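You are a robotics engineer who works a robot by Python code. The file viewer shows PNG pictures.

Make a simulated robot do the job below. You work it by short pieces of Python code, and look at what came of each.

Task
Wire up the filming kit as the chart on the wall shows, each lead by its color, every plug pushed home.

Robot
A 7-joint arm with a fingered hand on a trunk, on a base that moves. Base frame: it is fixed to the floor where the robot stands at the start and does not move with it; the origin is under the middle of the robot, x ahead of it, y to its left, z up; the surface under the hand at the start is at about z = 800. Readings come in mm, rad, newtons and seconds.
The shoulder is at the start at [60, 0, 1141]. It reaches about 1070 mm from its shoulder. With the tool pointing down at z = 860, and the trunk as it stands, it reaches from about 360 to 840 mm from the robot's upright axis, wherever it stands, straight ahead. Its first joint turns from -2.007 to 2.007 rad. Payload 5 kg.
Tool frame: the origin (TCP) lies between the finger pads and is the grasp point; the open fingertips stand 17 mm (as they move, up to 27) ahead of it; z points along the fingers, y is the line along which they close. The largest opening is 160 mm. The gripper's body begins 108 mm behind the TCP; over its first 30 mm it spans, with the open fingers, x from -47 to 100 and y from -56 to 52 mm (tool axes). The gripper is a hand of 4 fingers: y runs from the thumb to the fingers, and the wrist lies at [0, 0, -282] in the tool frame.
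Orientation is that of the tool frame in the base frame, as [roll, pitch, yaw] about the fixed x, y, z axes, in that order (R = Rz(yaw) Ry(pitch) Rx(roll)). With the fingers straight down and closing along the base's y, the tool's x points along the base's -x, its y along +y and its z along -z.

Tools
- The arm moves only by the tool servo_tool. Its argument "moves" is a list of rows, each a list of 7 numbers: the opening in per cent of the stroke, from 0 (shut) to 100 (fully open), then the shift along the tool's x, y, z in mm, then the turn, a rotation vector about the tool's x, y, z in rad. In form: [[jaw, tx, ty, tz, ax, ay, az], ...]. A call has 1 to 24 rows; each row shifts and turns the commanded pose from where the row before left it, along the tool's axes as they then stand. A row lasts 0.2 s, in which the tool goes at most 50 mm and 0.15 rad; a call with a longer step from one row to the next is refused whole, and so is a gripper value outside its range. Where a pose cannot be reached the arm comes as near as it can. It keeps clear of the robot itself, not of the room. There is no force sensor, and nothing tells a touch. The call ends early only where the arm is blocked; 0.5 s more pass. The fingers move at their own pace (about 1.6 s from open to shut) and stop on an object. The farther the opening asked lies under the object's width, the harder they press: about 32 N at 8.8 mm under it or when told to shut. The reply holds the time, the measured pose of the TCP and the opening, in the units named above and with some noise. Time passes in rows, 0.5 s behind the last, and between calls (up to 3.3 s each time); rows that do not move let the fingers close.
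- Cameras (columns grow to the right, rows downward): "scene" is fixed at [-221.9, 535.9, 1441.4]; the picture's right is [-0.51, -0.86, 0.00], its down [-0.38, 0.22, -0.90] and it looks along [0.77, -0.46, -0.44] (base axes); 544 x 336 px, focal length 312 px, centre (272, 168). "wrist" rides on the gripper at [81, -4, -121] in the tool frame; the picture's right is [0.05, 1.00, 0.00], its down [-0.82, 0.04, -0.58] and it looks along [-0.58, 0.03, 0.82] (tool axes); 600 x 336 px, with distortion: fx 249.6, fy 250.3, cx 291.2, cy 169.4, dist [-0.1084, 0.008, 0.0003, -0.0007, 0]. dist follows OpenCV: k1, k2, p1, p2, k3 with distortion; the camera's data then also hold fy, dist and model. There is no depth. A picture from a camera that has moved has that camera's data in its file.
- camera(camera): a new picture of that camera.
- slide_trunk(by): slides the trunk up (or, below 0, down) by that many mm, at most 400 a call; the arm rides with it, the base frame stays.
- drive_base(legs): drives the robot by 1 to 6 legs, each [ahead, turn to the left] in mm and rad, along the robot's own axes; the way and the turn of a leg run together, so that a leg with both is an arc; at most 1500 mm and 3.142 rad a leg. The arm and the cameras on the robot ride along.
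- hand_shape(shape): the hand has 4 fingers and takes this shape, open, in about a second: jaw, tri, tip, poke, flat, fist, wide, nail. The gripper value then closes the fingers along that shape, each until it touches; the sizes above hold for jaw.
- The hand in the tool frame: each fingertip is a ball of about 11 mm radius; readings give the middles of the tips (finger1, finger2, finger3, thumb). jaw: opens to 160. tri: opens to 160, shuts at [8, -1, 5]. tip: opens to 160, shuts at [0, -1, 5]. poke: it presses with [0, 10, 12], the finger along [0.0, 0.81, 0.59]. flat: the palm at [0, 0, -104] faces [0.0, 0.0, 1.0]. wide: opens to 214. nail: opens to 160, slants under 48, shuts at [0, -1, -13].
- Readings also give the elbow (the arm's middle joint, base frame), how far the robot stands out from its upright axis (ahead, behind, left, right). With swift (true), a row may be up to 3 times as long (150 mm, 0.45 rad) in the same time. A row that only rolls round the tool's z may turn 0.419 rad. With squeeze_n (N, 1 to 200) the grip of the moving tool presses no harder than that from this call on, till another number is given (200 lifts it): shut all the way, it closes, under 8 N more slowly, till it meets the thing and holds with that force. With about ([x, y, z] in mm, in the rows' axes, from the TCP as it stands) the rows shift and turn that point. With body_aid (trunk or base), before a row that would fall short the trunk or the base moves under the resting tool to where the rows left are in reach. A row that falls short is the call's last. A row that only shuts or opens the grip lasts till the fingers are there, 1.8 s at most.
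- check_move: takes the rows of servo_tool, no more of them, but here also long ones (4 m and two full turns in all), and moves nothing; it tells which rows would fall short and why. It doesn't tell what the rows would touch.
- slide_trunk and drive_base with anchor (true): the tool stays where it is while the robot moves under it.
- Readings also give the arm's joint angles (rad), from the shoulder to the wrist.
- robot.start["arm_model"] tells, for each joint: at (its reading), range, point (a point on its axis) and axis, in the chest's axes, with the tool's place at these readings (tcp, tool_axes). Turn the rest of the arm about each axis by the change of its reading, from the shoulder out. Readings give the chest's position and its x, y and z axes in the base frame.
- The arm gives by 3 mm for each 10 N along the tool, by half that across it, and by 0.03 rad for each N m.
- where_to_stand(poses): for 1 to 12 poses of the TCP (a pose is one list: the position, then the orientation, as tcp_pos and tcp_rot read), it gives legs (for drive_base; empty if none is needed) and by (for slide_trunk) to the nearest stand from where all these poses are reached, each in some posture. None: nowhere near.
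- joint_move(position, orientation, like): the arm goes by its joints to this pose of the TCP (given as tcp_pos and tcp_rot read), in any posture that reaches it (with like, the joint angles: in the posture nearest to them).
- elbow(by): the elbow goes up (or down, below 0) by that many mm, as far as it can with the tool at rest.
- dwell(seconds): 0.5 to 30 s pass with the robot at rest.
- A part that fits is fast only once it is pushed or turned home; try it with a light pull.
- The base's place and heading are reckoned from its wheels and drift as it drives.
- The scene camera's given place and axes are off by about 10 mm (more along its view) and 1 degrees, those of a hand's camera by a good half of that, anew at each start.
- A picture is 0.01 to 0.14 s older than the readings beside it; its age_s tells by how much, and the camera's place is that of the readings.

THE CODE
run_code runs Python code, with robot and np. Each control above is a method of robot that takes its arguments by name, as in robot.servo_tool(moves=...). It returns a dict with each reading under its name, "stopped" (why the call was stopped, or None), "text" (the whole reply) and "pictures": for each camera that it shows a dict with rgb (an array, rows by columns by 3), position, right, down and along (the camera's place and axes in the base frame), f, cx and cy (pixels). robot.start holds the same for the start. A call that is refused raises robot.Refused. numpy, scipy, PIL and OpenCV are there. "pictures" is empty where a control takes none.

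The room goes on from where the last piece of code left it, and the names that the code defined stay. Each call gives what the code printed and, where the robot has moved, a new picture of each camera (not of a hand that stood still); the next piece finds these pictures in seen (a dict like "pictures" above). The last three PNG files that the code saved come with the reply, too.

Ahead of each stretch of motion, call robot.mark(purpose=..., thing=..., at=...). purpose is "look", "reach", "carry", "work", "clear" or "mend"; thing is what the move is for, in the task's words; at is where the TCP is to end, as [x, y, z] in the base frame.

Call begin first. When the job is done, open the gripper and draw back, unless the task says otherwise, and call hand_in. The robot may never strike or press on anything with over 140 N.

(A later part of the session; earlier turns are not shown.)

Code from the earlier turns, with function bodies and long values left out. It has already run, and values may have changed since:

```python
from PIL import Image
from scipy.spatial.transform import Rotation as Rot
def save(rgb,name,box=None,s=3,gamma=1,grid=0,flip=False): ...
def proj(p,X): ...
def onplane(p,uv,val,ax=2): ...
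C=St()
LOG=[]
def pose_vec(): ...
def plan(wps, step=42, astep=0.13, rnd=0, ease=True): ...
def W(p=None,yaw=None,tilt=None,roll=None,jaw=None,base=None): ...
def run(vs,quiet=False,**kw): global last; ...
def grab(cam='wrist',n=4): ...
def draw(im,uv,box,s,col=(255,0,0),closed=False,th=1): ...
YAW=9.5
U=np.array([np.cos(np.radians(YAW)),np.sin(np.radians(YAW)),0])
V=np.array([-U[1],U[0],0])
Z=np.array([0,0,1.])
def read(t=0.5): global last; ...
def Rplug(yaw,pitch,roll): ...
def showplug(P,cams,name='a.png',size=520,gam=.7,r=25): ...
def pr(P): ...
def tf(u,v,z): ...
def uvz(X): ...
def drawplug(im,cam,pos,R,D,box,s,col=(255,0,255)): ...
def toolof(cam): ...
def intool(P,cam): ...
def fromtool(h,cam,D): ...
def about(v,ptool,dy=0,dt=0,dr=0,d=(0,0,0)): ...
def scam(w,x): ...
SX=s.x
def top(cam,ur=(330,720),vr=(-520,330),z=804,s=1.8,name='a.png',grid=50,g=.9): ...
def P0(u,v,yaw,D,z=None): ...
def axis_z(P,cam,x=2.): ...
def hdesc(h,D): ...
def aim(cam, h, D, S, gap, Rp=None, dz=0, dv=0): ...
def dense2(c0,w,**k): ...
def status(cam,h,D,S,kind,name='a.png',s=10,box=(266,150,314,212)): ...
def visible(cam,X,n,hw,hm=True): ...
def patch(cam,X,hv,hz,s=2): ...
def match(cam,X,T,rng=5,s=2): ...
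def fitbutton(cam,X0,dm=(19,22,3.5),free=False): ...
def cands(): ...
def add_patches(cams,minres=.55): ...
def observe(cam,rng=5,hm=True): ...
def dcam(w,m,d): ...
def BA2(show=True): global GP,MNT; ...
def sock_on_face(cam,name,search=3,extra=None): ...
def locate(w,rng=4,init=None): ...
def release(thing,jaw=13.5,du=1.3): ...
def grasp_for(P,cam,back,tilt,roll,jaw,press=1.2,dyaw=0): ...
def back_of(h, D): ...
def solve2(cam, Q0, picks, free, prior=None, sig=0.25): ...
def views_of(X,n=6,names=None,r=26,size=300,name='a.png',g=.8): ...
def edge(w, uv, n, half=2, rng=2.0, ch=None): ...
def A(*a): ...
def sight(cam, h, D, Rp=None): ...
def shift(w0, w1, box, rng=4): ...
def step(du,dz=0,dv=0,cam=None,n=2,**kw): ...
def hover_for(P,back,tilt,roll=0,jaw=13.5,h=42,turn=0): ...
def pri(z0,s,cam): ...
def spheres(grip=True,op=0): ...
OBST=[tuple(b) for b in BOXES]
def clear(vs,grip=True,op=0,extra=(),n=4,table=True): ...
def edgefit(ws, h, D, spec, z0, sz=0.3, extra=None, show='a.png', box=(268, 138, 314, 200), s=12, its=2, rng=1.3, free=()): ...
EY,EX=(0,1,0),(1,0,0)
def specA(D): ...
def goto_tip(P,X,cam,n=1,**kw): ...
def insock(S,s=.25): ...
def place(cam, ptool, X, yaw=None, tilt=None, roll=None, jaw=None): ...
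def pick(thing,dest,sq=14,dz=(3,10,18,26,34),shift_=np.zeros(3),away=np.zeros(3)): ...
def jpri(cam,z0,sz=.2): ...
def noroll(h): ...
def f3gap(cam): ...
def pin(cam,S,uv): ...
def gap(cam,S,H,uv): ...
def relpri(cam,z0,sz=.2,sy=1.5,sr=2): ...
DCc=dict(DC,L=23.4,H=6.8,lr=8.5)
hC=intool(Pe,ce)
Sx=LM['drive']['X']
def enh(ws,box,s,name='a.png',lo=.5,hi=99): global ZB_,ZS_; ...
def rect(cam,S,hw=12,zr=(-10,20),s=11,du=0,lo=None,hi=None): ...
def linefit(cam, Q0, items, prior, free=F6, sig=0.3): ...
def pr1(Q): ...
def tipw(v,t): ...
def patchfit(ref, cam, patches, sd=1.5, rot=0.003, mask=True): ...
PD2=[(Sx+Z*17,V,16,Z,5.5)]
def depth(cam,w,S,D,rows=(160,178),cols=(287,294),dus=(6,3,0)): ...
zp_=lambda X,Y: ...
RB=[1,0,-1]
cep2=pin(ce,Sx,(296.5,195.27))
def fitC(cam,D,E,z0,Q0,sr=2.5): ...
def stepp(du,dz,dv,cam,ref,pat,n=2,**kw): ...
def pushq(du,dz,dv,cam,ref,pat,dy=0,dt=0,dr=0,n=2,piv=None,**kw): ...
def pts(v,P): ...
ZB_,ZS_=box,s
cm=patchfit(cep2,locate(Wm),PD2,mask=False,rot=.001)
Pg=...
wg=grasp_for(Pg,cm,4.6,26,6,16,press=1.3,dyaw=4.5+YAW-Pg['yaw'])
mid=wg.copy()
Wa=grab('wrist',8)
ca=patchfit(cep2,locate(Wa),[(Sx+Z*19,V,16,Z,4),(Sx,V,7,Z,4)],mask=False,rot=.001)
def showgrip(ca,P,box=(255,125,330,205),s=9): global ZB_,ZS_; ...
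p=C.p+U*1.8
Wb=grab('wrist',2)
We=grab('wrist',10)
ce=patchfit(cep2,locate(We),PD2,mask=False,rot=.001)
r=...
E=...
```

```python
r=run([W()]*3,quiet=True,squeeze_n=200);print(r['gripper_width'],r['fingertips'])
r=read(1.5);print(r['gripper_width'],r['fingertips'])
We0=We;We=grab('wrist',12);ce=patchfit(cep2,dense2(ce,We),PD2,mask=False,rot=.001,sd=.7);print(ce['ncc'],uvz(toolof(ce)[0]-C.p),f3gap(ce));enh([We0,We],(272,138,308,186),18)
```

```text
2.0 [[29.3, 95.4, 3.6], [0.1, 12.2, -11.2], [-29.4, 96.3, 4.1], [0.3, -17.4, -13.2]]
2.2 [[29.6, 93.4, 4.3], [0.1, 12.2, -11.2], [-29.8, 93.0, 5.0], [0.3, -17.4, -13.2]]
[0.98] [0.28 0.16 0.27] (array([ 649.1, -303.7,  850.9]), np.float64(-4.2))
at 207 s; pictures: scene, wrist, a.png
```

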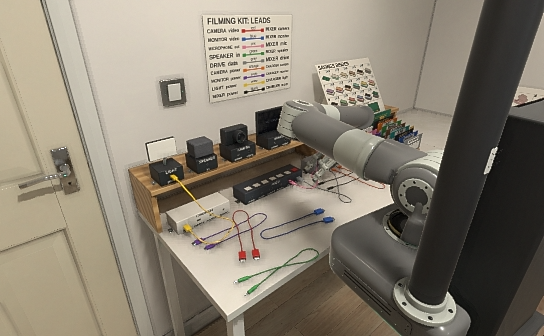

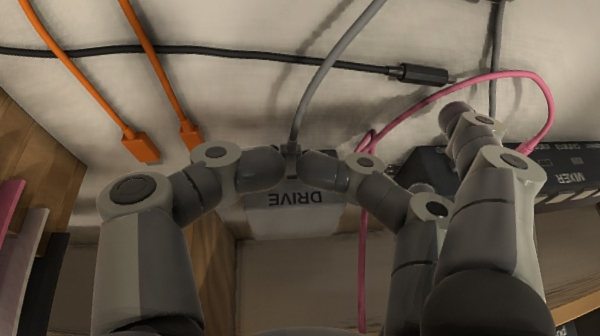

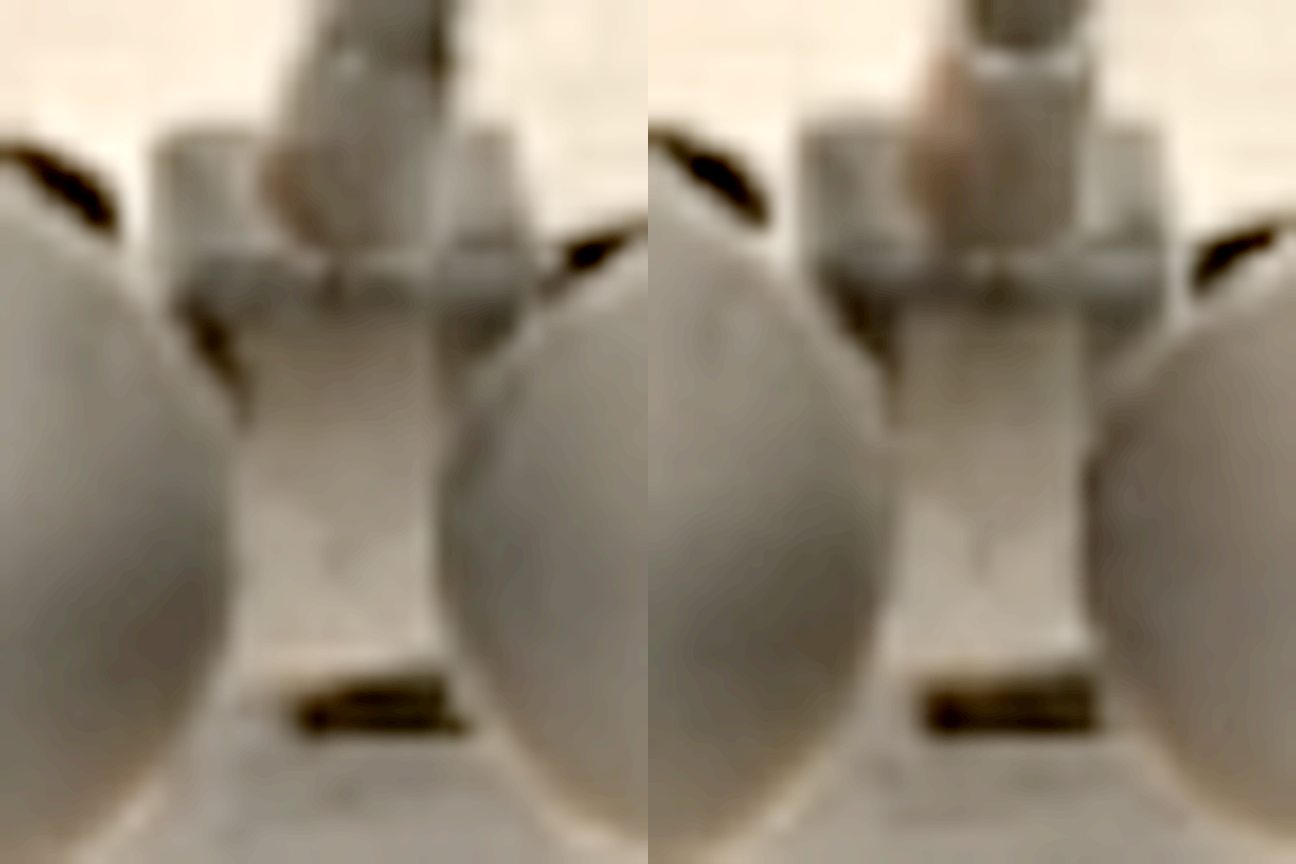

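```python
print(edge(We,(283,144.4),(0,1),1,1.2),edge(We,(298,144.4),(0,1),1,1.2),edge(We,(280,147.5),(1,0),1.5,1.2),edge(We,(300.3,147.5),(1,0),1.5,1.2),edge(We,(288,175),(0,1),1,1.5),edge(We,(294,174.7),(0,1),1,1.5))
print(np.round(We['rgb'][171:181,285:298,0]).astype(int));print(np.round((We['rgb'][171:181,285:298]@RB)).astype(int))
def fitC(cam,D,E,z0,Q0,sr=2.5,sy=4,y0=0,r0=0):
    L_,W_,H_,l_,w_,h_=[D[k] for k in 'L W H l w h'.split()];e=.35
    it=[((l_,0,h_/2),EY,p) for p in E.get('tip',[])]+[((l_*.75,w_/2,h_/2),EX,p) for p in E.get('nl',[])]+[((l_*.75,-w_/2,h_/2),EX,p) for p in E.get('nr',[])]
    it+=[((-e,0,H_/2-e),EY,p) for p in E.get('front',[])]+[((-L_+e,0,H_/2-e),EY,p) for p in E.get('rear',[])]+[((-L_+e,0,-H_/2+e),EY,p) for p in E.get('rearb',[])]
    it+=[((-L_+.8,W_/2,0),(0,0,1),p) for p in E.get('rl',[])]+[((-L_+.8,-W_/2,0),(0,0,1),p) for p in E.get('rr',[])]
    it+=[((-1.5,W_/2-.2,H_/2-.6),EX,p) for p in E.get('fl',[])]+[((-1.5,-W_/2+.2,H_/2-.6),EX,p) for p in E.get('fr',[])]
    def prr(Q):
        hh=intool(Q,cam);y,p_,r_=Rot.from_matrix(np.diag([-1.,1,-1])@hh[1]).as_euler('ZYX',degrees=True);return [(axis_z(Q,cam)-z0)/.15,(y-y0)/sy,(r_-r0)/sr]
    P=linefit(cam,Q0,it,prr);h=intool(P,cam);hdesc(h,D);print(P['res'],P['sd']);return h
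Ee=dict(tip=[(287,176.5)],front=[(290,174.6)],rear=[(284,152.4),(297,152.4)],rearb=[(283,144.35),(298,144.4)],rr=[(280,147.5)],rl=[(300.3,147.5)])
hC4=fitC(ce,DCc,Ee,2.5,fromtool(hC,ce,DCc),sy=1,y0=-.5,r0=-5);print(back_of(hC4,DCc))
_=status(ce,hC4,DCc,Sx,'C',s=14,box=(270,136,312,190));TIP=hC4[0]+hC4[1][:,0]*6.2
sv=sight(ce,hC4,DCc);print('sight',uvz(sv));off=toolof(ce)[0]-C.p
for yw,rl in((0,0),(-3,0),(-4,1),(-6,1)):
    vt=aim(ce,hC4,DCc,Sx,0,Rplug(YAW+yw,0,rl));print(yw,rl,np.round(vt[3:6]+[360-YAW,0,0],1),'f3',np.round(uvz(tipw(vt,np.array([-30,93.5,5]))+off),1),'f1',np.round(uvz(tipw(vt,np.array([30,94,4]))+off),1))
```

```text
[283.   143.75] [298.   144.25] [279.7 147.5] [300.5 147.5] [288.   175.05] [294.   174.25]
[[51 59 61 62 63 64 61 62 62 62 57 37 33]
 [59 62 62 63 65 64 64 63 63 64 63 43 34]
 [64 64 63 64 65 66 64 64 65 66 67 51 38]
 [64 64 64 64 62 63 62 58 56 54 49 44 37]
 [58 55 50 48 47 47 44 40 38 36 32 34 37]
 [53 47 35 29 31 31 27 25 25 25 24 27 39]
 [52 45 29 20 21 24 23 22 22 24 25 27 42]
 [52 47 31 22 22 24 24 23 22 22 24 28 40]
 [52 52 46 42 43 45 47 46 46 47 47 48 52]
 [48 50 49 47 48 48 49 47 47 48 49 48 50]]
[[ 8  9 10 11 11 11 11 11 11 11 10  8  7]
 [ 9 10 10 11 11 11 11 11 11 11 10  9  8]
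 [11 12 12 12 12 12 12 11 11 10 10  9  8]
 [12 13 14 14 14 14 13 12 10 10  9  8  8]
 [12 13 13 13 13 13 12 10  9  8  8  8  8]
 [10 11 11 11 11 11 10  8  8  8  8  8  9]
 [ 9  9  9  9  8  8  8  8  7  7  8  8  9]
 [ 8  8  8  8  8  8  7  7  7  7  8  8 10]
 [ 8  8  8  8  8  8  8  8  8  8  8  8  9]
 [ 8  8  8  8  8  8  8  8  8  8  8  8  8]]
front [-16.12  -2.18   9.54] tip [-21.9   -2.24  11.78] rel yaw -0.6 pitch -21.2 roll -4.8
[ 1.7 -2.   0.4  0.7 -0.5 -0.2 -1.   1.   0.1 -0.1  0.1] {'x': 0.22, 'y': 0.36, 'z': 0.18, 'yaw': 0.87, 'pitch': 0.44, 'roll': 1.36}
(np.float64(0.5917828053390544), np.float64(14.188110832175585))
tip - socket (u,v,z) [-15.46  -4.52   7.71] yaw -3.5 pitch 2.7 roll 1.5
sight [ 0.84  0.07 -0.53]
0 0 [ 0.7 21.2  4.5] f3 [ 659.7 -297.7  840.6] f1 [ 603.4 -296.3  819.9]
-3 0 [-2.3 21.2  4.5] f3 [ 664.6 -298.1  840.6] f1 [ 608.5 -293.7  819.9]
-4 1 [-3.3 21.2  5.5] f3 [ 666.3 -298.6  842.3] f1 [ 610.2 -292.9  821.6]
-6 1 [-5.3 21.2  5.5] f3 [ 669.5 -299.   842.3] f1 [ 613.7 -291.3  821.6]
at 207 s; pictures: a.png
```

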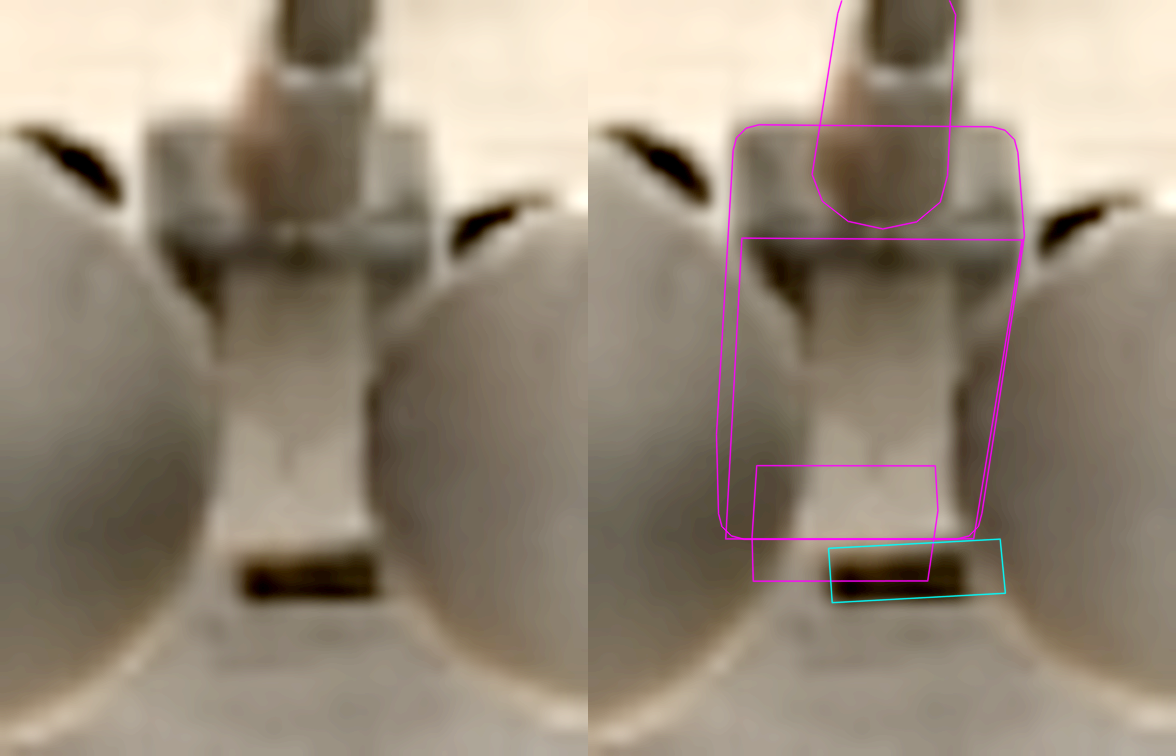

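```python
RpC=Rplug(YAW-3.5,0,.5)
vs=[aim(ce,hC4,DCc,Sx,g,RpC,dz=dz,dv=dv) for g,dz,dv in((10,5,-3.2),(5,2.2,-1.5))]
r=run(vs);print(r['fingertips']);Wf=grab('wrist',12);cf=dense2(ce,Wf);print(cf['q'],cf['dev'],cf['drot'])
cf=patchfit(cep2,cf,PD2,mask=False,rot=.001);print(cf['ncc'],cf['dev'],f3gap(cf),'off',uvz(toolof(cf)[0]-C.p))
_=status(cf,hC4,DCc,Sx,'C',s=16,box=(272,140,308,190));print(np.round(Wf['rgb'][171:181,283:299,0]).astype(int))
```

```text
t 207.7 tcp [681.9, -280.8, 828.2] err [ 0.01  1.25 -0.76] roterr(mrad) [ 1. -3. -3.] w 2.2 stop None
[[29.6, 93.4, 4.3], [0.1, 12.2, -11.2], [-29.8, 93.0, 5.0], [0.3, -17.4, -13.2]]
0.7712305188179016 [-0.7  -0.28 -0.06] [-0.81 -3.07 -4.18]
[0.97] [-0.5   0.15  0.29] (array([ 659.7, -300.3,  843.8]), np.float64(-14.8)) off [-0.9   0.03  0.49]
tip - socket (u,v,z) [-6.17 -1.43  2.5 ] yaw -3.7 pitch 0.2 roll 0.5
[[28 32 47 54 55 55 55 56 55 55 56 57 56 40 34 32]
 [29 36 55 57 56 56 58 56 55 56 56 58 60 44 34 30]
 [30 39 59 60 58 57 58 57 56 57 57 59 60 51 37 31]
 [33 43 59 59 58 58 57 54 54 52 51 49 46 46 37 32]
 [34 40 44 44 43 43 42 40 38 35 34 33 32 38 38 35]
 [32 29 27 27 26 27 27 28 26 22 22 24 24 35 42 39]
 [29 21 19 19 20 20 21 23 23 22 22 22 25 37 47 45]
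 [27 21 22 20 20 20 20 22 20 21 21 21 25 37 49 50]
 [31 23 26 26 26 27 28 30 32 32 32 34 36 42 45 47]
 [42 38 39 39 39 38 38 38 39 37 36 36 35 39 38 40]]
at 208 s; pictures: scene, wrist, a.png
```

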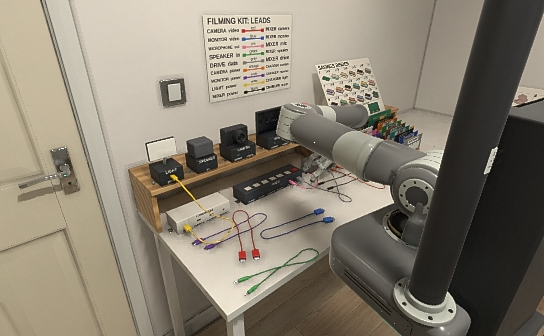

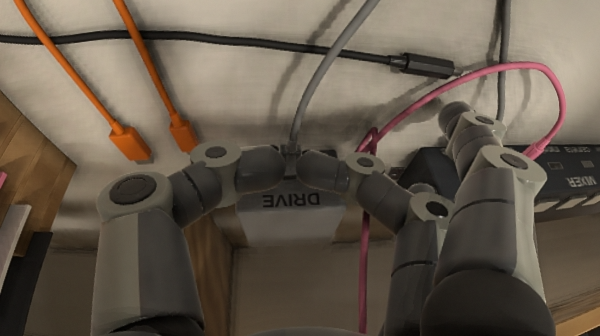

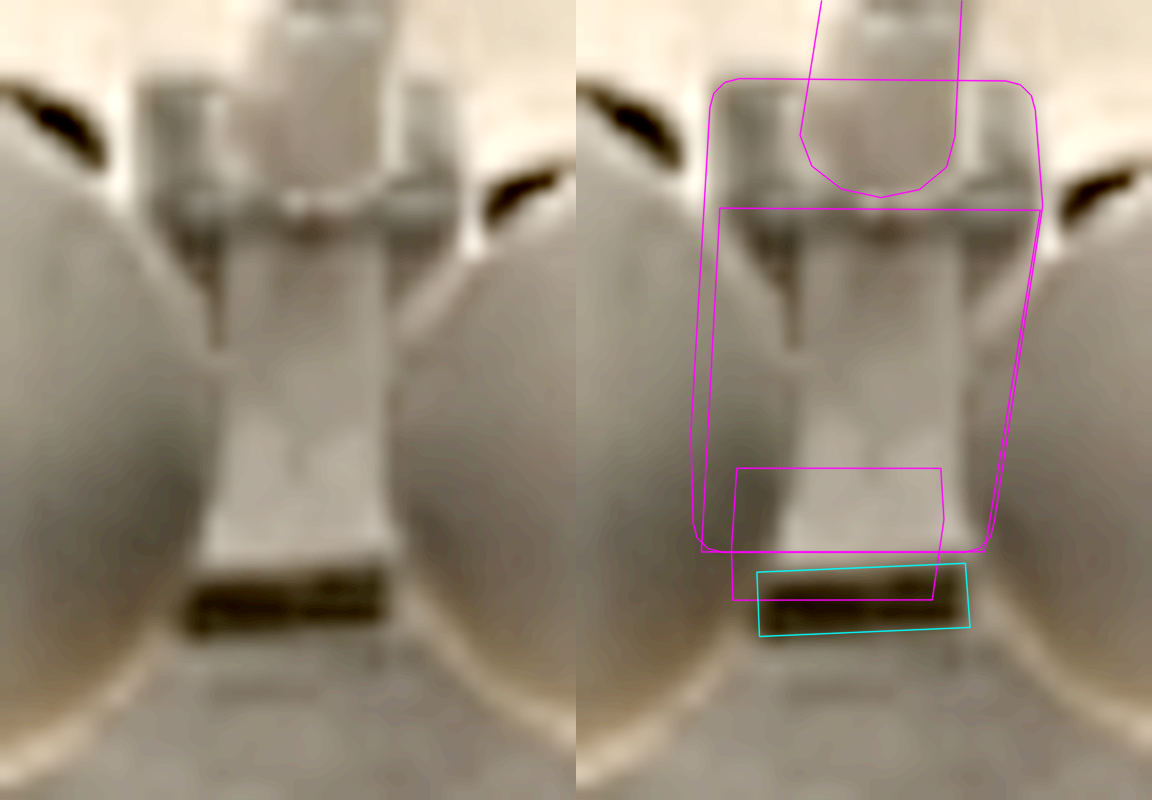

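```python
robot.mark(purpose='work',thing='grey lead, USB-C plug into DRIVE data',at=list((C.p+U*12-Z*2).round()))
Wg,cg=pushq(4.3,-2.0,1.6,cf,cep2,PD2,n=1)
_=status(cg,hC4,DCc,Sx,'C',s=16,box=(272,140,308,190));print(np.round(Wg['rgb'][171:181,283:299,0]).astype(int))
def rearedge(w,r=144.3,c=(283,298)): return [round(float(edge(w,(x,r),(0,1),1,2.5)[1]),2) for x in c]
print(rearedge(Wf),rearedge(Wg))
```

```text
q 0.40 dev [-0.03  0.41  0.22] drot [-1.43 -2.56 -0.94] w 2.2 [[29.6, 93.4, 4.3], [-0.1, 11.4, -11.0], [-29.8, 93.0, 5.0], [0.3, -17.4, -13.2]]
patch [0.97] [-0.08  0.09  0.12]
pivot moved [ 4.19  2.07 -1.59] f3 (array([ 663.9, -298.3,  842.1]), np.float64(-19.0)) off [-1.01  0.53  0.83] rep [-0.2  0.9 -0.3]
tip - socket (u,v,z) [-1.99  0.64  0.91] yaw -3.8 pitch 0.3 roll 0.4
[[30 34 47 54 55 55 54 55 53 54 54 55 55 40 36 35]
 [30 36 52 55 55 55 55 54 53 54 54 56 58 44 34 32]
 [31 39 55 54 54 54 54 52 52 52 53 54 56 50 37 32]
 [34 44 55 55 55 55 54 53 53 53 52 52 51 51 40 32]
 [36 45 50 50 49 48 48 47 47 43 41 39 33 41 38 34]
 [32 32 32 32 31 30 30 32 32 29 29 29 21 29 40 40]
 [22 10  8 10 10 10 11 13 17 19 26 31 23 25 44 45]
 [16 11 12 12 14 15 17 20 22 25 32 35 30 32 41 47]
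 [32 31 29 30 29 29 28 26 27 26 29 31 29 31 34 44]
 [34 31 28 28 28 27 26 27 26 24 26 27 27 30 30 36]]
[144.25, 144.35] [143.3, 144.3]
at 208 s; pictures: scene, wrist, a.png
```

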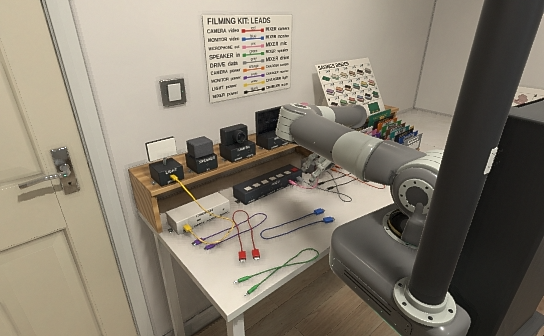

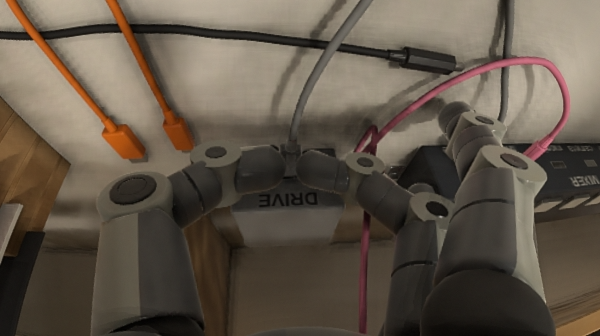

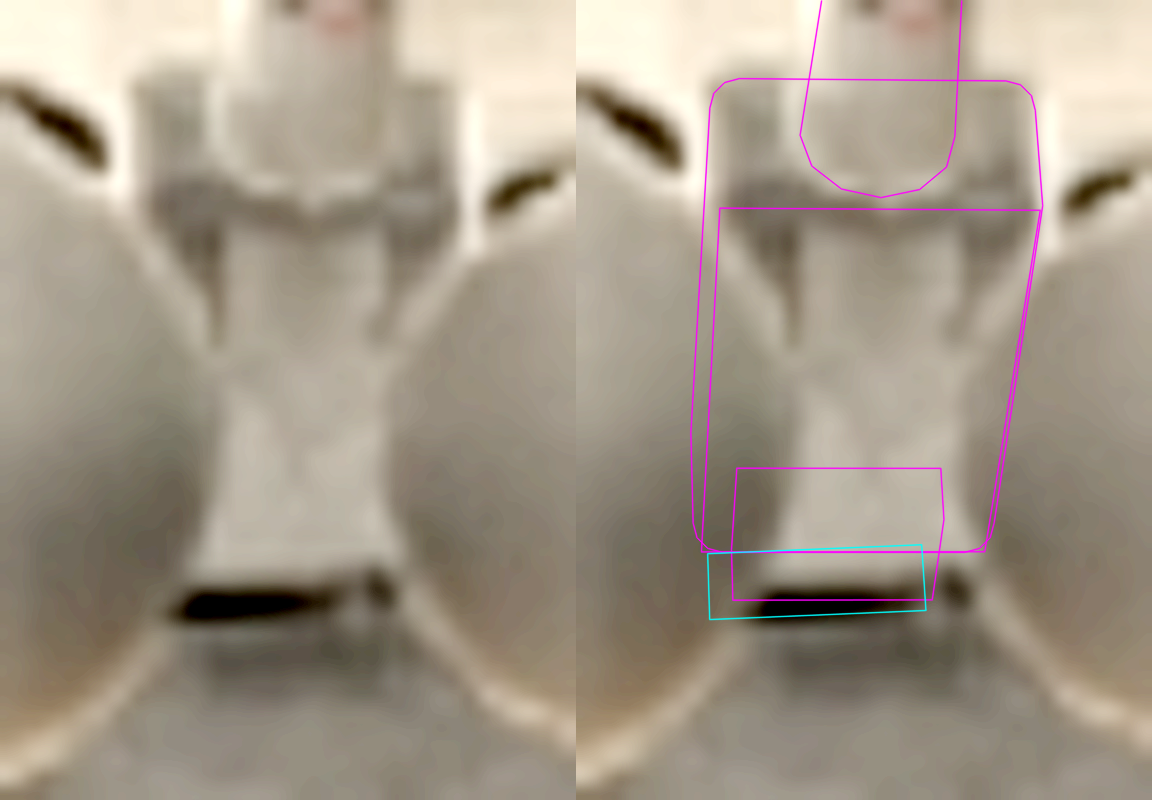

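```python
Wh,ch=pushq(1.2,.3,-1.2,cg,cep2,PD2,n=2)
_=status(ch,hC4,DCc,Sx,'C',s=16,box=(272,140,308,190));print(np.round(Wh['rgb'][171:181,283:299,0]).astype(int));print(rearedge(Wh))
```

```text
q 0.39 dev [-0.05 -0.72 -0.6 ] drot [-0.25 -1.14 -0.38] w 2.0 [[30.3, 94.0, 4.6], [0.1, 12.7, -11.8], [-29.3, 93.6, 4.0], [0.3, -17.4, -13.2]]
patch [0.97] [-0.12  0.1   0.1 ]
pivot moved [ 1.03 -1.83 -0.17] f3 (array([ 664.1, -299.5,  842.7]), np.float64(-19.2)) off [-1.19 -0.09  0.33] rep [ 0.  -0.7 -0.9]
tip - socket (u,v,z) [-0.96 -1.19  0.74] yaw -3.8 pitch 0.4 roll 0.4
[[28 30 40 49 51 50 50 49 49 50 51 52 51 39 34 34]
 [28 32 42 50 51 50 51 50 52 52 51 52 52 44 35 32]
 [29 34 47 50 50 50 50 49 50 51 52 52 54 50 37 31]
 [31 38 48 48 50 50 50 50 50 51 50 48 47 46 37 33]
 [33 40 46 44 44 44 44 42 42 43 39 32 30 34 36 34]
 [30 29 30 28 27 27 26 25 26 29 25 18 17 26 37 37]
 [29 14 12 12 12 13 13 13 14 20 22 22 23 28 40 42]
 [37 29 31 31 32 33 33 32 34 34 35 36 38 41 43 44]
 [34 27 28 26 26 27 27 27 28 26 26 26 26 31 31 37]
 [31 29 29 26 25 25 25 26 24 24 24 24 23 27 27 31]]
[143.3, 144.4]
at 209 s; pictures: scene, wrist, a.png
```

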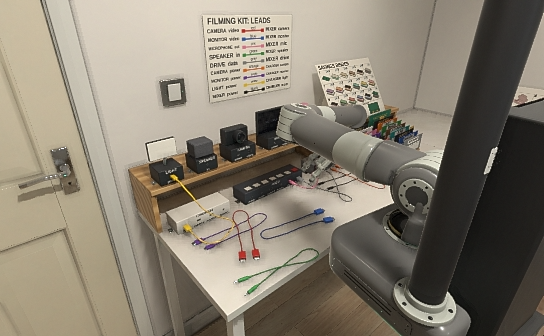

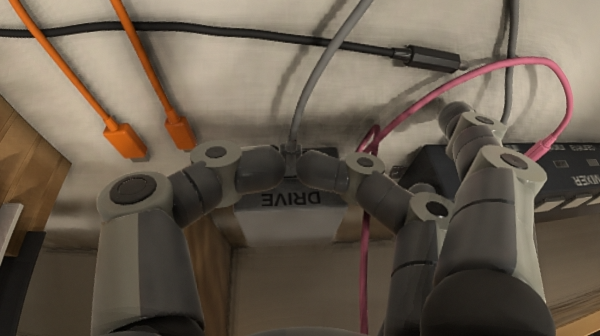

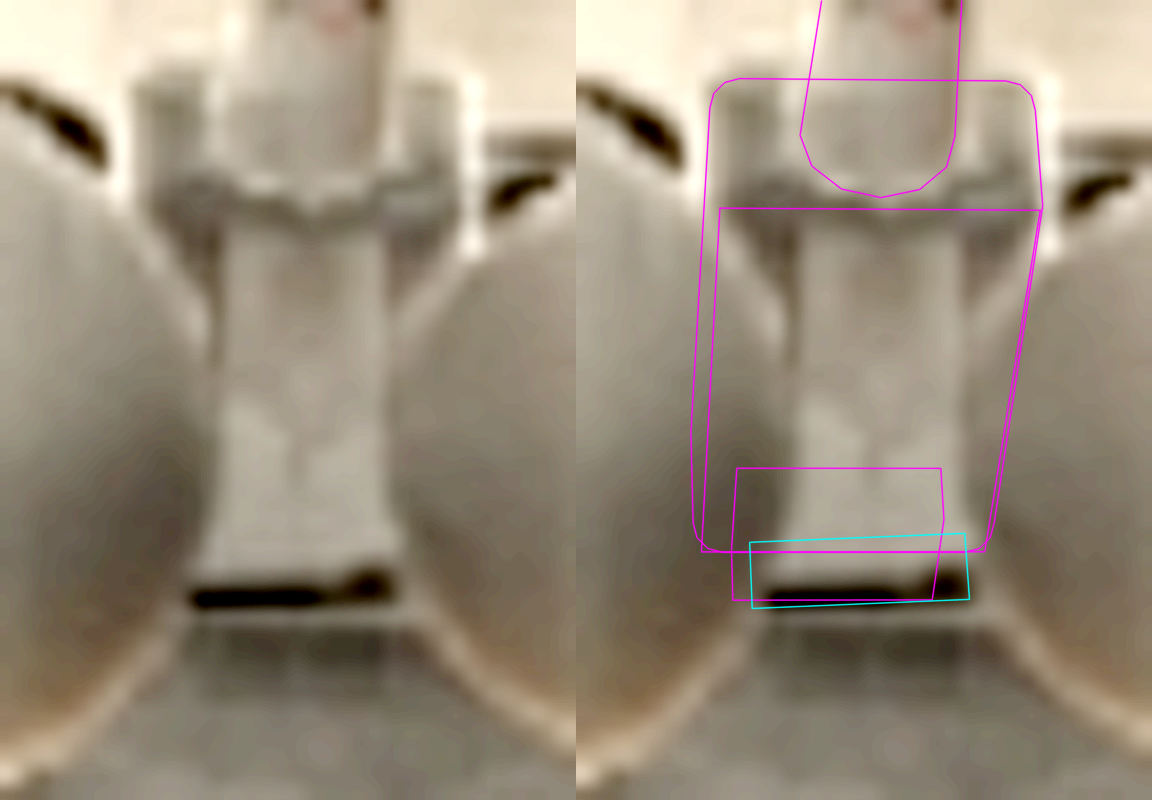

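```python
r=run([W(C.p+V*.85+U*.2)],quiet=True)
Wi,ci=pushq(3.2,0.1,0.1,ch,cep2,PD2,n=2)
_=status(ci,hC4,DCc,Sx,'C',s=16,box=(272,140,308,190));print(np.round(Wi['rgb'][171:181,283:299,0]).astype(int));print(rearedge(Wi))
```

```text
q 0.40 dev [-2.36 -0.98  0.5 ] drot [ 0.58  2.08 -2.22] w 1.2 [[29.8, 95.3, 5.4], [0.1, 12.7, -11.8], [-29.8, 94.9, 4.5], [0.3, -17.4, -13.2]]
patch [0.97] [-0.09  0.16  0.07]
pivot moved [0.93 0.08 0.62] f3 (array([ 666. , -298.2,  843.2]), np.float64(-21.1)) off [-3.64 -0.9   0.9 ] rep [-2.6 -0.2 -0.3]
tip - socket (u,v,z) [-0.03 -1.1   1.36] yaw -3.9 pitch 0.3 roll 0.4
[[30 31 37 46 49 49 49 48 48 48 48 52 53 47 38 35]
 [28 31 40 47 49 49 49 48 48 49 50 51 53 52 40 34]
 [29 32 43 48 49 49 50 49 49 49 50 51 52 54 41 34]
 [30 34 46 46 45 44 43 42 41 43 42 40 41 42 41 37]
 [30 31 32 31 30 30 29 27 27 30 28 26 26 32 44 41]
 [32 30 25 24 22 22 24 23 23 25 23 22 23 28 44 43]
 [33 29 29 29 29 30 31 32 31 30 29 28 28 26 35 42]
 [35 26 25 26 24 24 24 26 25 24 24 23 23 26 29 42]
 [37 26 26 24 24 23 24 25 24 22 22 22 22 26 28 37]
 [38 29 30 27 26 26 26 26 26 25 26 25 25 29 30 34]]
[143.1, 144.25]
at 210 s; pictures: scene, wrist, a.png
```

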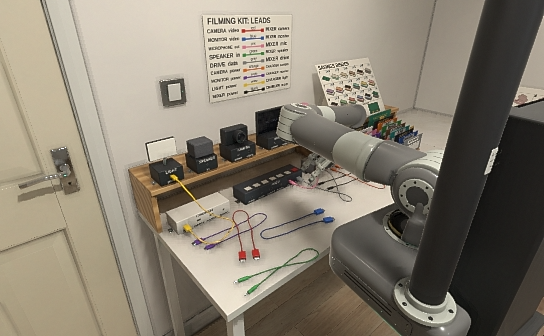

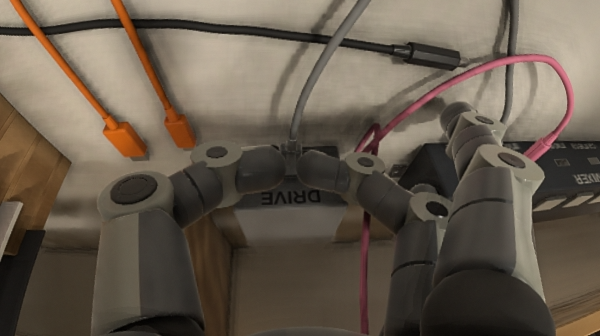

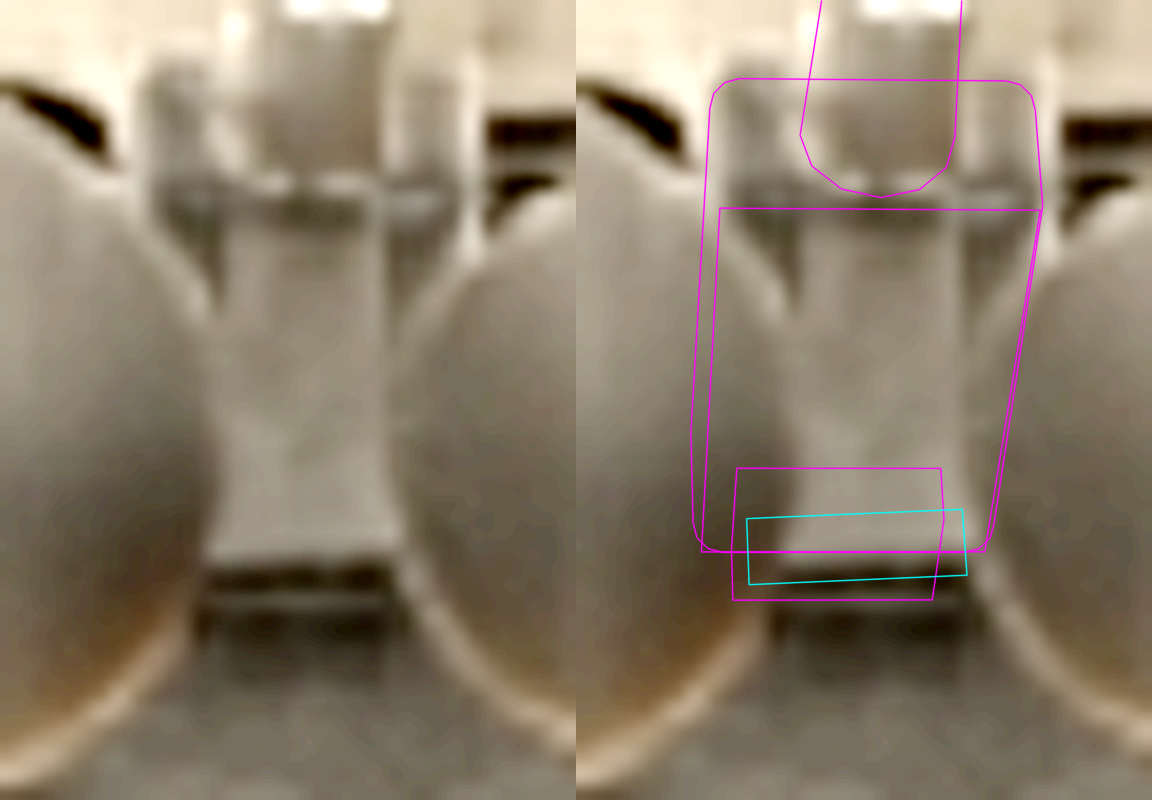

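```python
Wj,cj=pushq(5.0,-.2,.2,ci,cep2,PD2,n=3,dy=1.2)
_=status(cj,hC4,DCc,Sx,'C',s=16,box=(272,136,308,190));depth(cj,Wj,Sx,DCc,rows=(168,182),cols=(287,293));print(rearedge(Wj,143))
```

```text
q 0.38 dev [-2.97  0.25  0.34] drot [-2.14  6.67 -2.52] w 0.8 [[29.8, 95.3, 5.4], [0.1, 12.7, -11.8], [-29.9, 94.1, 3.5], [0.4, -15.8, -13.6]]
patch [0.95] [-0.04  0.05  0.04]
pivot moved [1.99 0.36 0.03] f3 (array([ 666.1, -298.5,  843.9]), np.float64(-21.2)) off [-6.63 -0.67  1.29] rep [-6.6 -1.2  1.9]
tip - socket (u,v,z) [ 1.96 -0.75  1.38] yaw -2.9 pitch -0.1 roll 0.3
6 [288.84 171.42] [289.25 148.76]
3 [288.79 173.94] [289.19 152.  ]
0 [288.74 176.38] [289.13 155.14]
rows from 168 [43. 44. 45. 45. 45. 47. 32. 22. 18. 19. 19. 19. 21. 24.]
[143.1, 144.35]
at 211 s; pictures: scene, wrist, a.png
```

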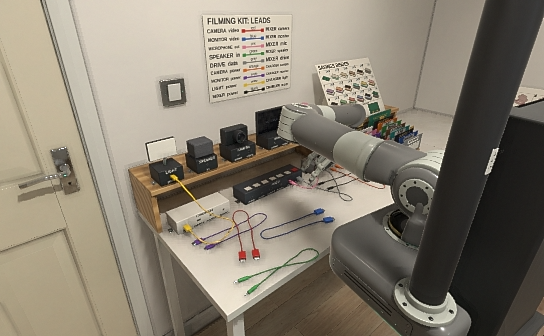

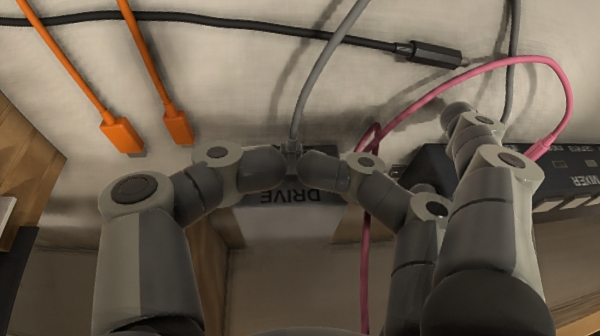

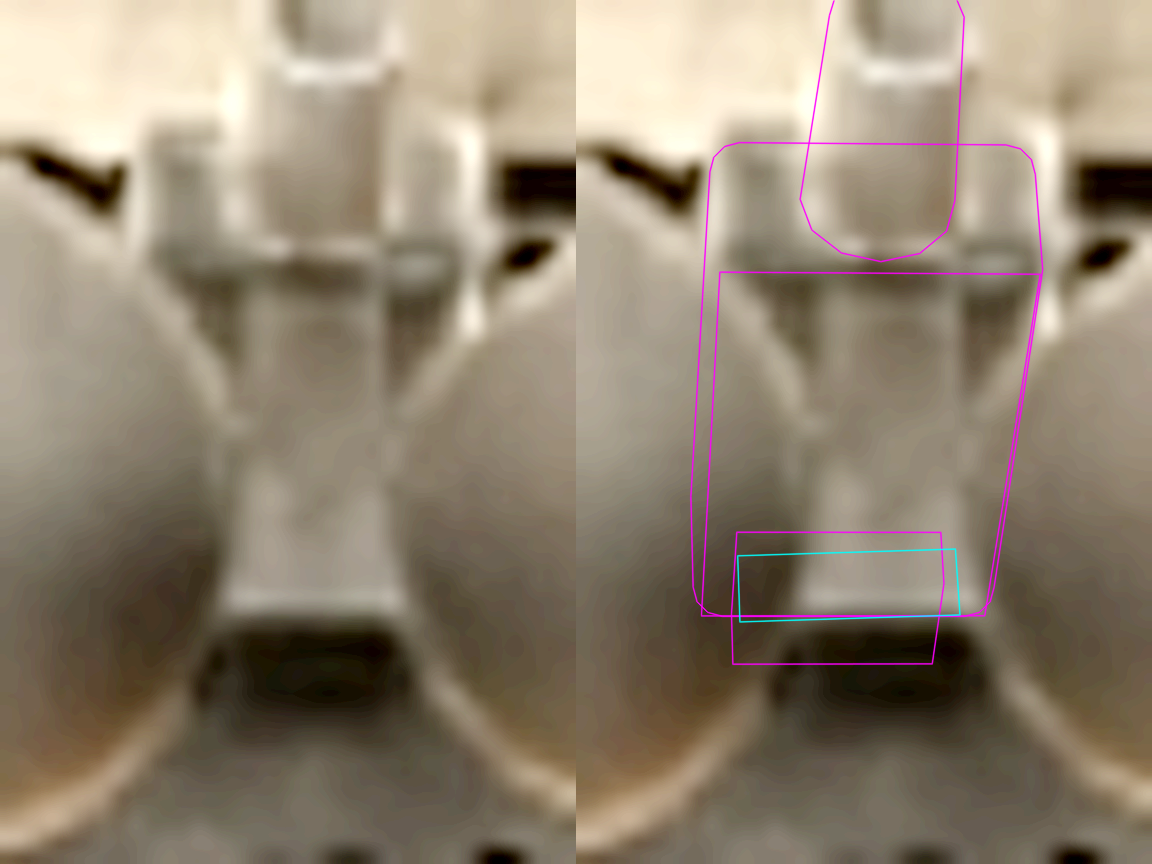

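```python
Wk,ck=pushq(3.8,-.2,0,cj,cep2,PD2,n=2)
_=status(ck,hC4,DCc,Sx,'C',s=16,box=(272,136,308,190));depth(ck,Wk,Sx,DCc,rows=(168,182),cols=(287,293));print(rearedge(Wk,143))
```

```text
q 0.40 dev [-0.05 -0.19 -0.18] drot [ 0.09 -0.49 -0.33] w 0.8 [[29.8, 95.3, 5.4], [0.1, 12.7, -11.8], [-29.9, 94.1, 3.5], [0.4, -15.8, -13.6]]
patch [0.86] [-0.1   0.17  0.19]
pivot moved [ 3.64 -0.02 -0.17] f3 (array([ 669.7, -298.5,  843.7]), np.float64(-24.8)) off [-6.79 -0.69  1.31] rep [-6.3 -0.4  0.2]
tip - socket (u,v,z) [ 5.61 -0.77  1.21] yaw -2.9 pitch -0.1 roll 0.3
6 [288.94 168.49] [289.37 144.93]
3 [288.89 171.1 ] [289.31 148.31]
0 [288.84 173.63] [289.25 151.57]
rows from 168 [43. 44. 45. 45. 45. 46. 35. 27. 24. 25. 25. 26. 27. 29.]
[143.25, 142.95]
at 212 s; pictures: scene, wrist, a.png
```

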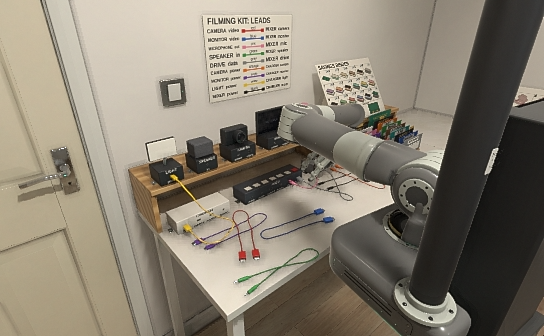

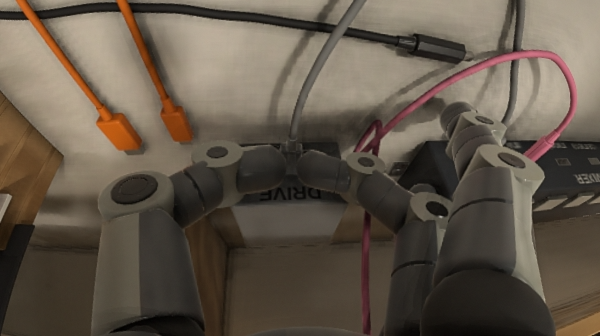

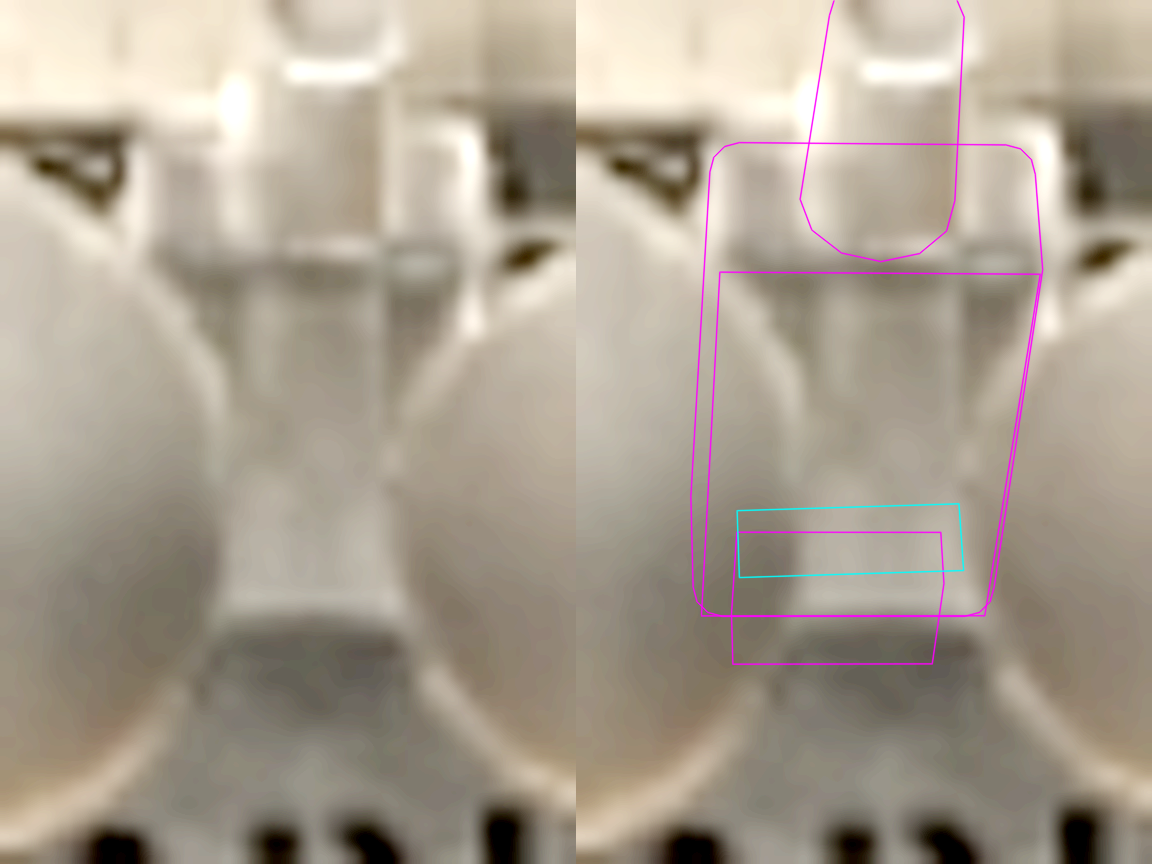

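```python
Wl,cl=pushq(2.2,0,0,ck,cep2,None,n=1);print(rearedge(Wl,143))
Wn,cn=pushq(-10.2,-.2,0,cl,cep2,None,n=2);print(rearedge(Wn,143));depth(cn,Wn,Sx,DCc,rows=(168,182),cols=(287,293))
```

```text
q 0.50 dev [ 0.37 -0.57  0.16] drot [-1.71  1.37  0.48] w 0.8 [[29.8, 95.3, 5.4], [0.1, 12.7, -11.8], [-29.9, 94.1, 3.5], [0.4, -15.8, -13.6]]
pivot moved [ 2.56 -0.56  0.13] f3 (array([ 672.3, -299. ,  843.6]), np.float64(-27.4)) off [-6.42 -1.26  1.46] rep [-5.4 -1.1  1.3]
[146.0, 140.6]
q 0.38 dev [9.7  0.75 0.31] drot [ -0.82 -11.75   2.02] w 0.0 [[29.8, 95.3, 5.4], [-0.3, 11.5, -9.6], [-29.9, 94.1, 3.5], [-0.1, -17.1, -12.9]]
pivot moved [-0.46  0.8   0.4 ] f3 (array([ 671.4, -298.2,  844.1]), np.float64(-26.5)) off [ 3.28 -0.5   1.77] rep [4.3 0.  1.5]
[145.65, 146.0]
6 [288.61 166.13] [289.13 142.32]
3 [288.56 168.76] [289.05 145.74]
0 [288.5  171.31] [288.98 149.04]
rows from 168 [39. 39. 39. 36. 28. 24. 24. 24. 24. 24. 25. 26. 28. 29.]
at 213 s; pictures: scene, wrist
```

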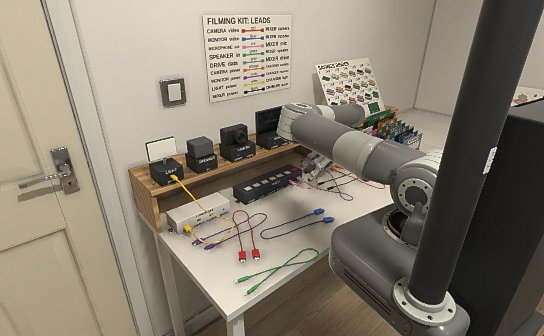

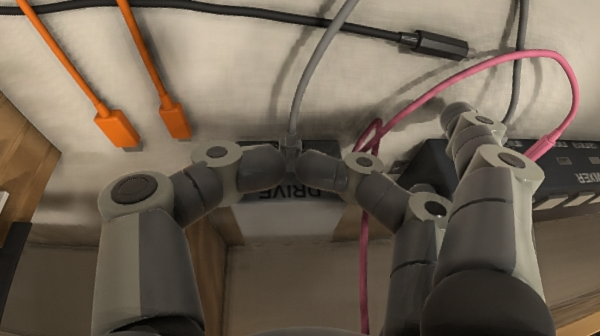

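```python
OBST.append((618,656,-399,-386,820,827.5))
v0=pose_vec();v0[:3]+=U*3.8;PV=np.array([0,-2,2.5])
def J(v,j): v=np.array(v);v[6]=j;return v
vs=[v0]+[J(about(v0,PV,0,0,dr,U*du+Z*dz),9) for dr,du,dz in((.4,0,0),(.9,0,0),(1.8,0,0),(4.5,0,.3),(8.5,-1.5,2))]
vend=W(tf(545,-365,875),C.yaw+8,12,6,17)
vs+=plan([vs[-1],J(about(v0,PV,2,-2,11,-U*22+Z*20),12),vend],step=36,astep=.12,rnd=10)[1:] if False else []
robot.mark(purpose='clear',thing='grey lead',at=list(vend[:3].round()))
vs+=[J(about(v0,PV,1,-1,11,-U*10+Z*9),10),J(about(v0,PV,3,-3,10,-U*30+Z*22+V*3),13),W(tf(575,-378,864),C.yaw+6,15,10,17),vend]
r=run(vs,squeeze_n=200);print(r['fingertips'])
Wo=grab('wrist',8);co=patchfit(cep2,locate(Wo),PD2,mask=False,rot=.001);print(co['ncc'])
Pf=P0(655.8,-392.6,0,DCc,z=Sx[2]);Pf['pos'],Pf['R']=pr(Pf);showplug(Pf,[co],'a.png',size=700,r=35)
```

```text
t 215.6 tcp [598.9, -271.4, 877.7] err [ 1.13 -1.36  2.7 ] roterr(mrad) [ 1. -9.  2.] w 26.5 stop None
[[29.7, 125.3, -14.8], [0.2, 23.8, -11.4], [-30.3, 124.4, -14.5], [-0.3, -26.2, -14.0]]
[0.85]
at 216 s; pictures: scene, wrist, a.png
```

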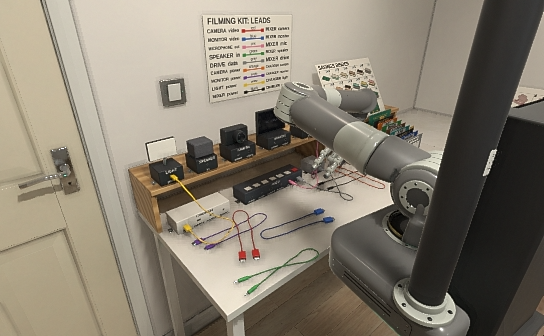

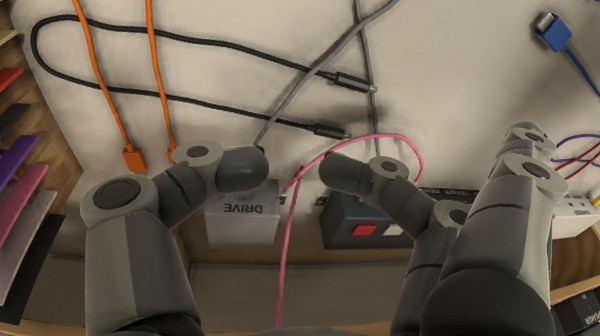

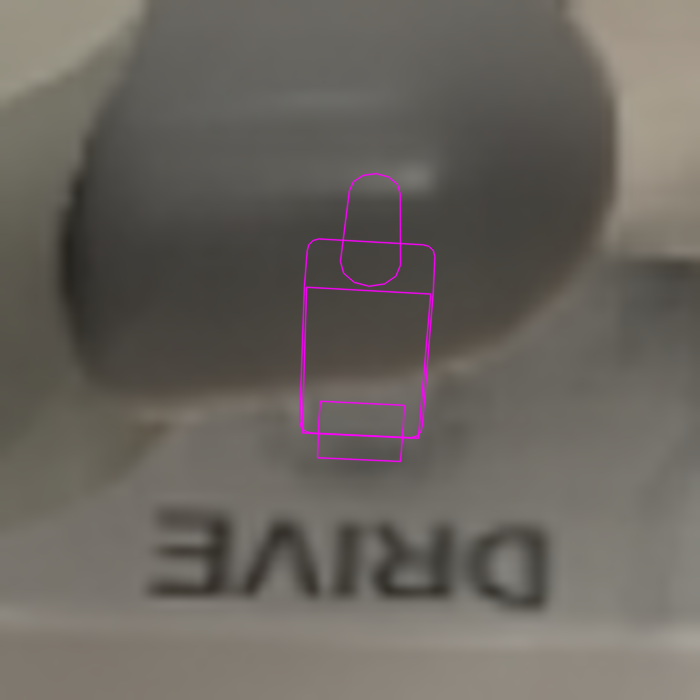

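```python
enh([Wo],(515,0,595,80),9)
for uv in((543,20),(553,33),(568,48),(598,88)): print(np.round(uvz(onplane(co,np.array(uv,float),807)),1))
S9=scam(grab('scene',8),SX);top(S9,ur=(340,700),vr=(-330,130),s=3,z=806,name='t.png')
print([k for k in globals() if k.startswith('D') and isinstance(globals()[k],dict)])
```

```text
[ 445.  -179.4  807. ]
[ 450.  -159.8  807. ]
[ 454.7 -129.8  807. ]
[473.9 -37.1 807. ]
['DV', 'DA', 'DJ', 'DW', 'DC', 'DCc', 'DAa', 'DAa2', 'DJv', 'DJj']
at 216 s; pictures: a.png, t.png
```

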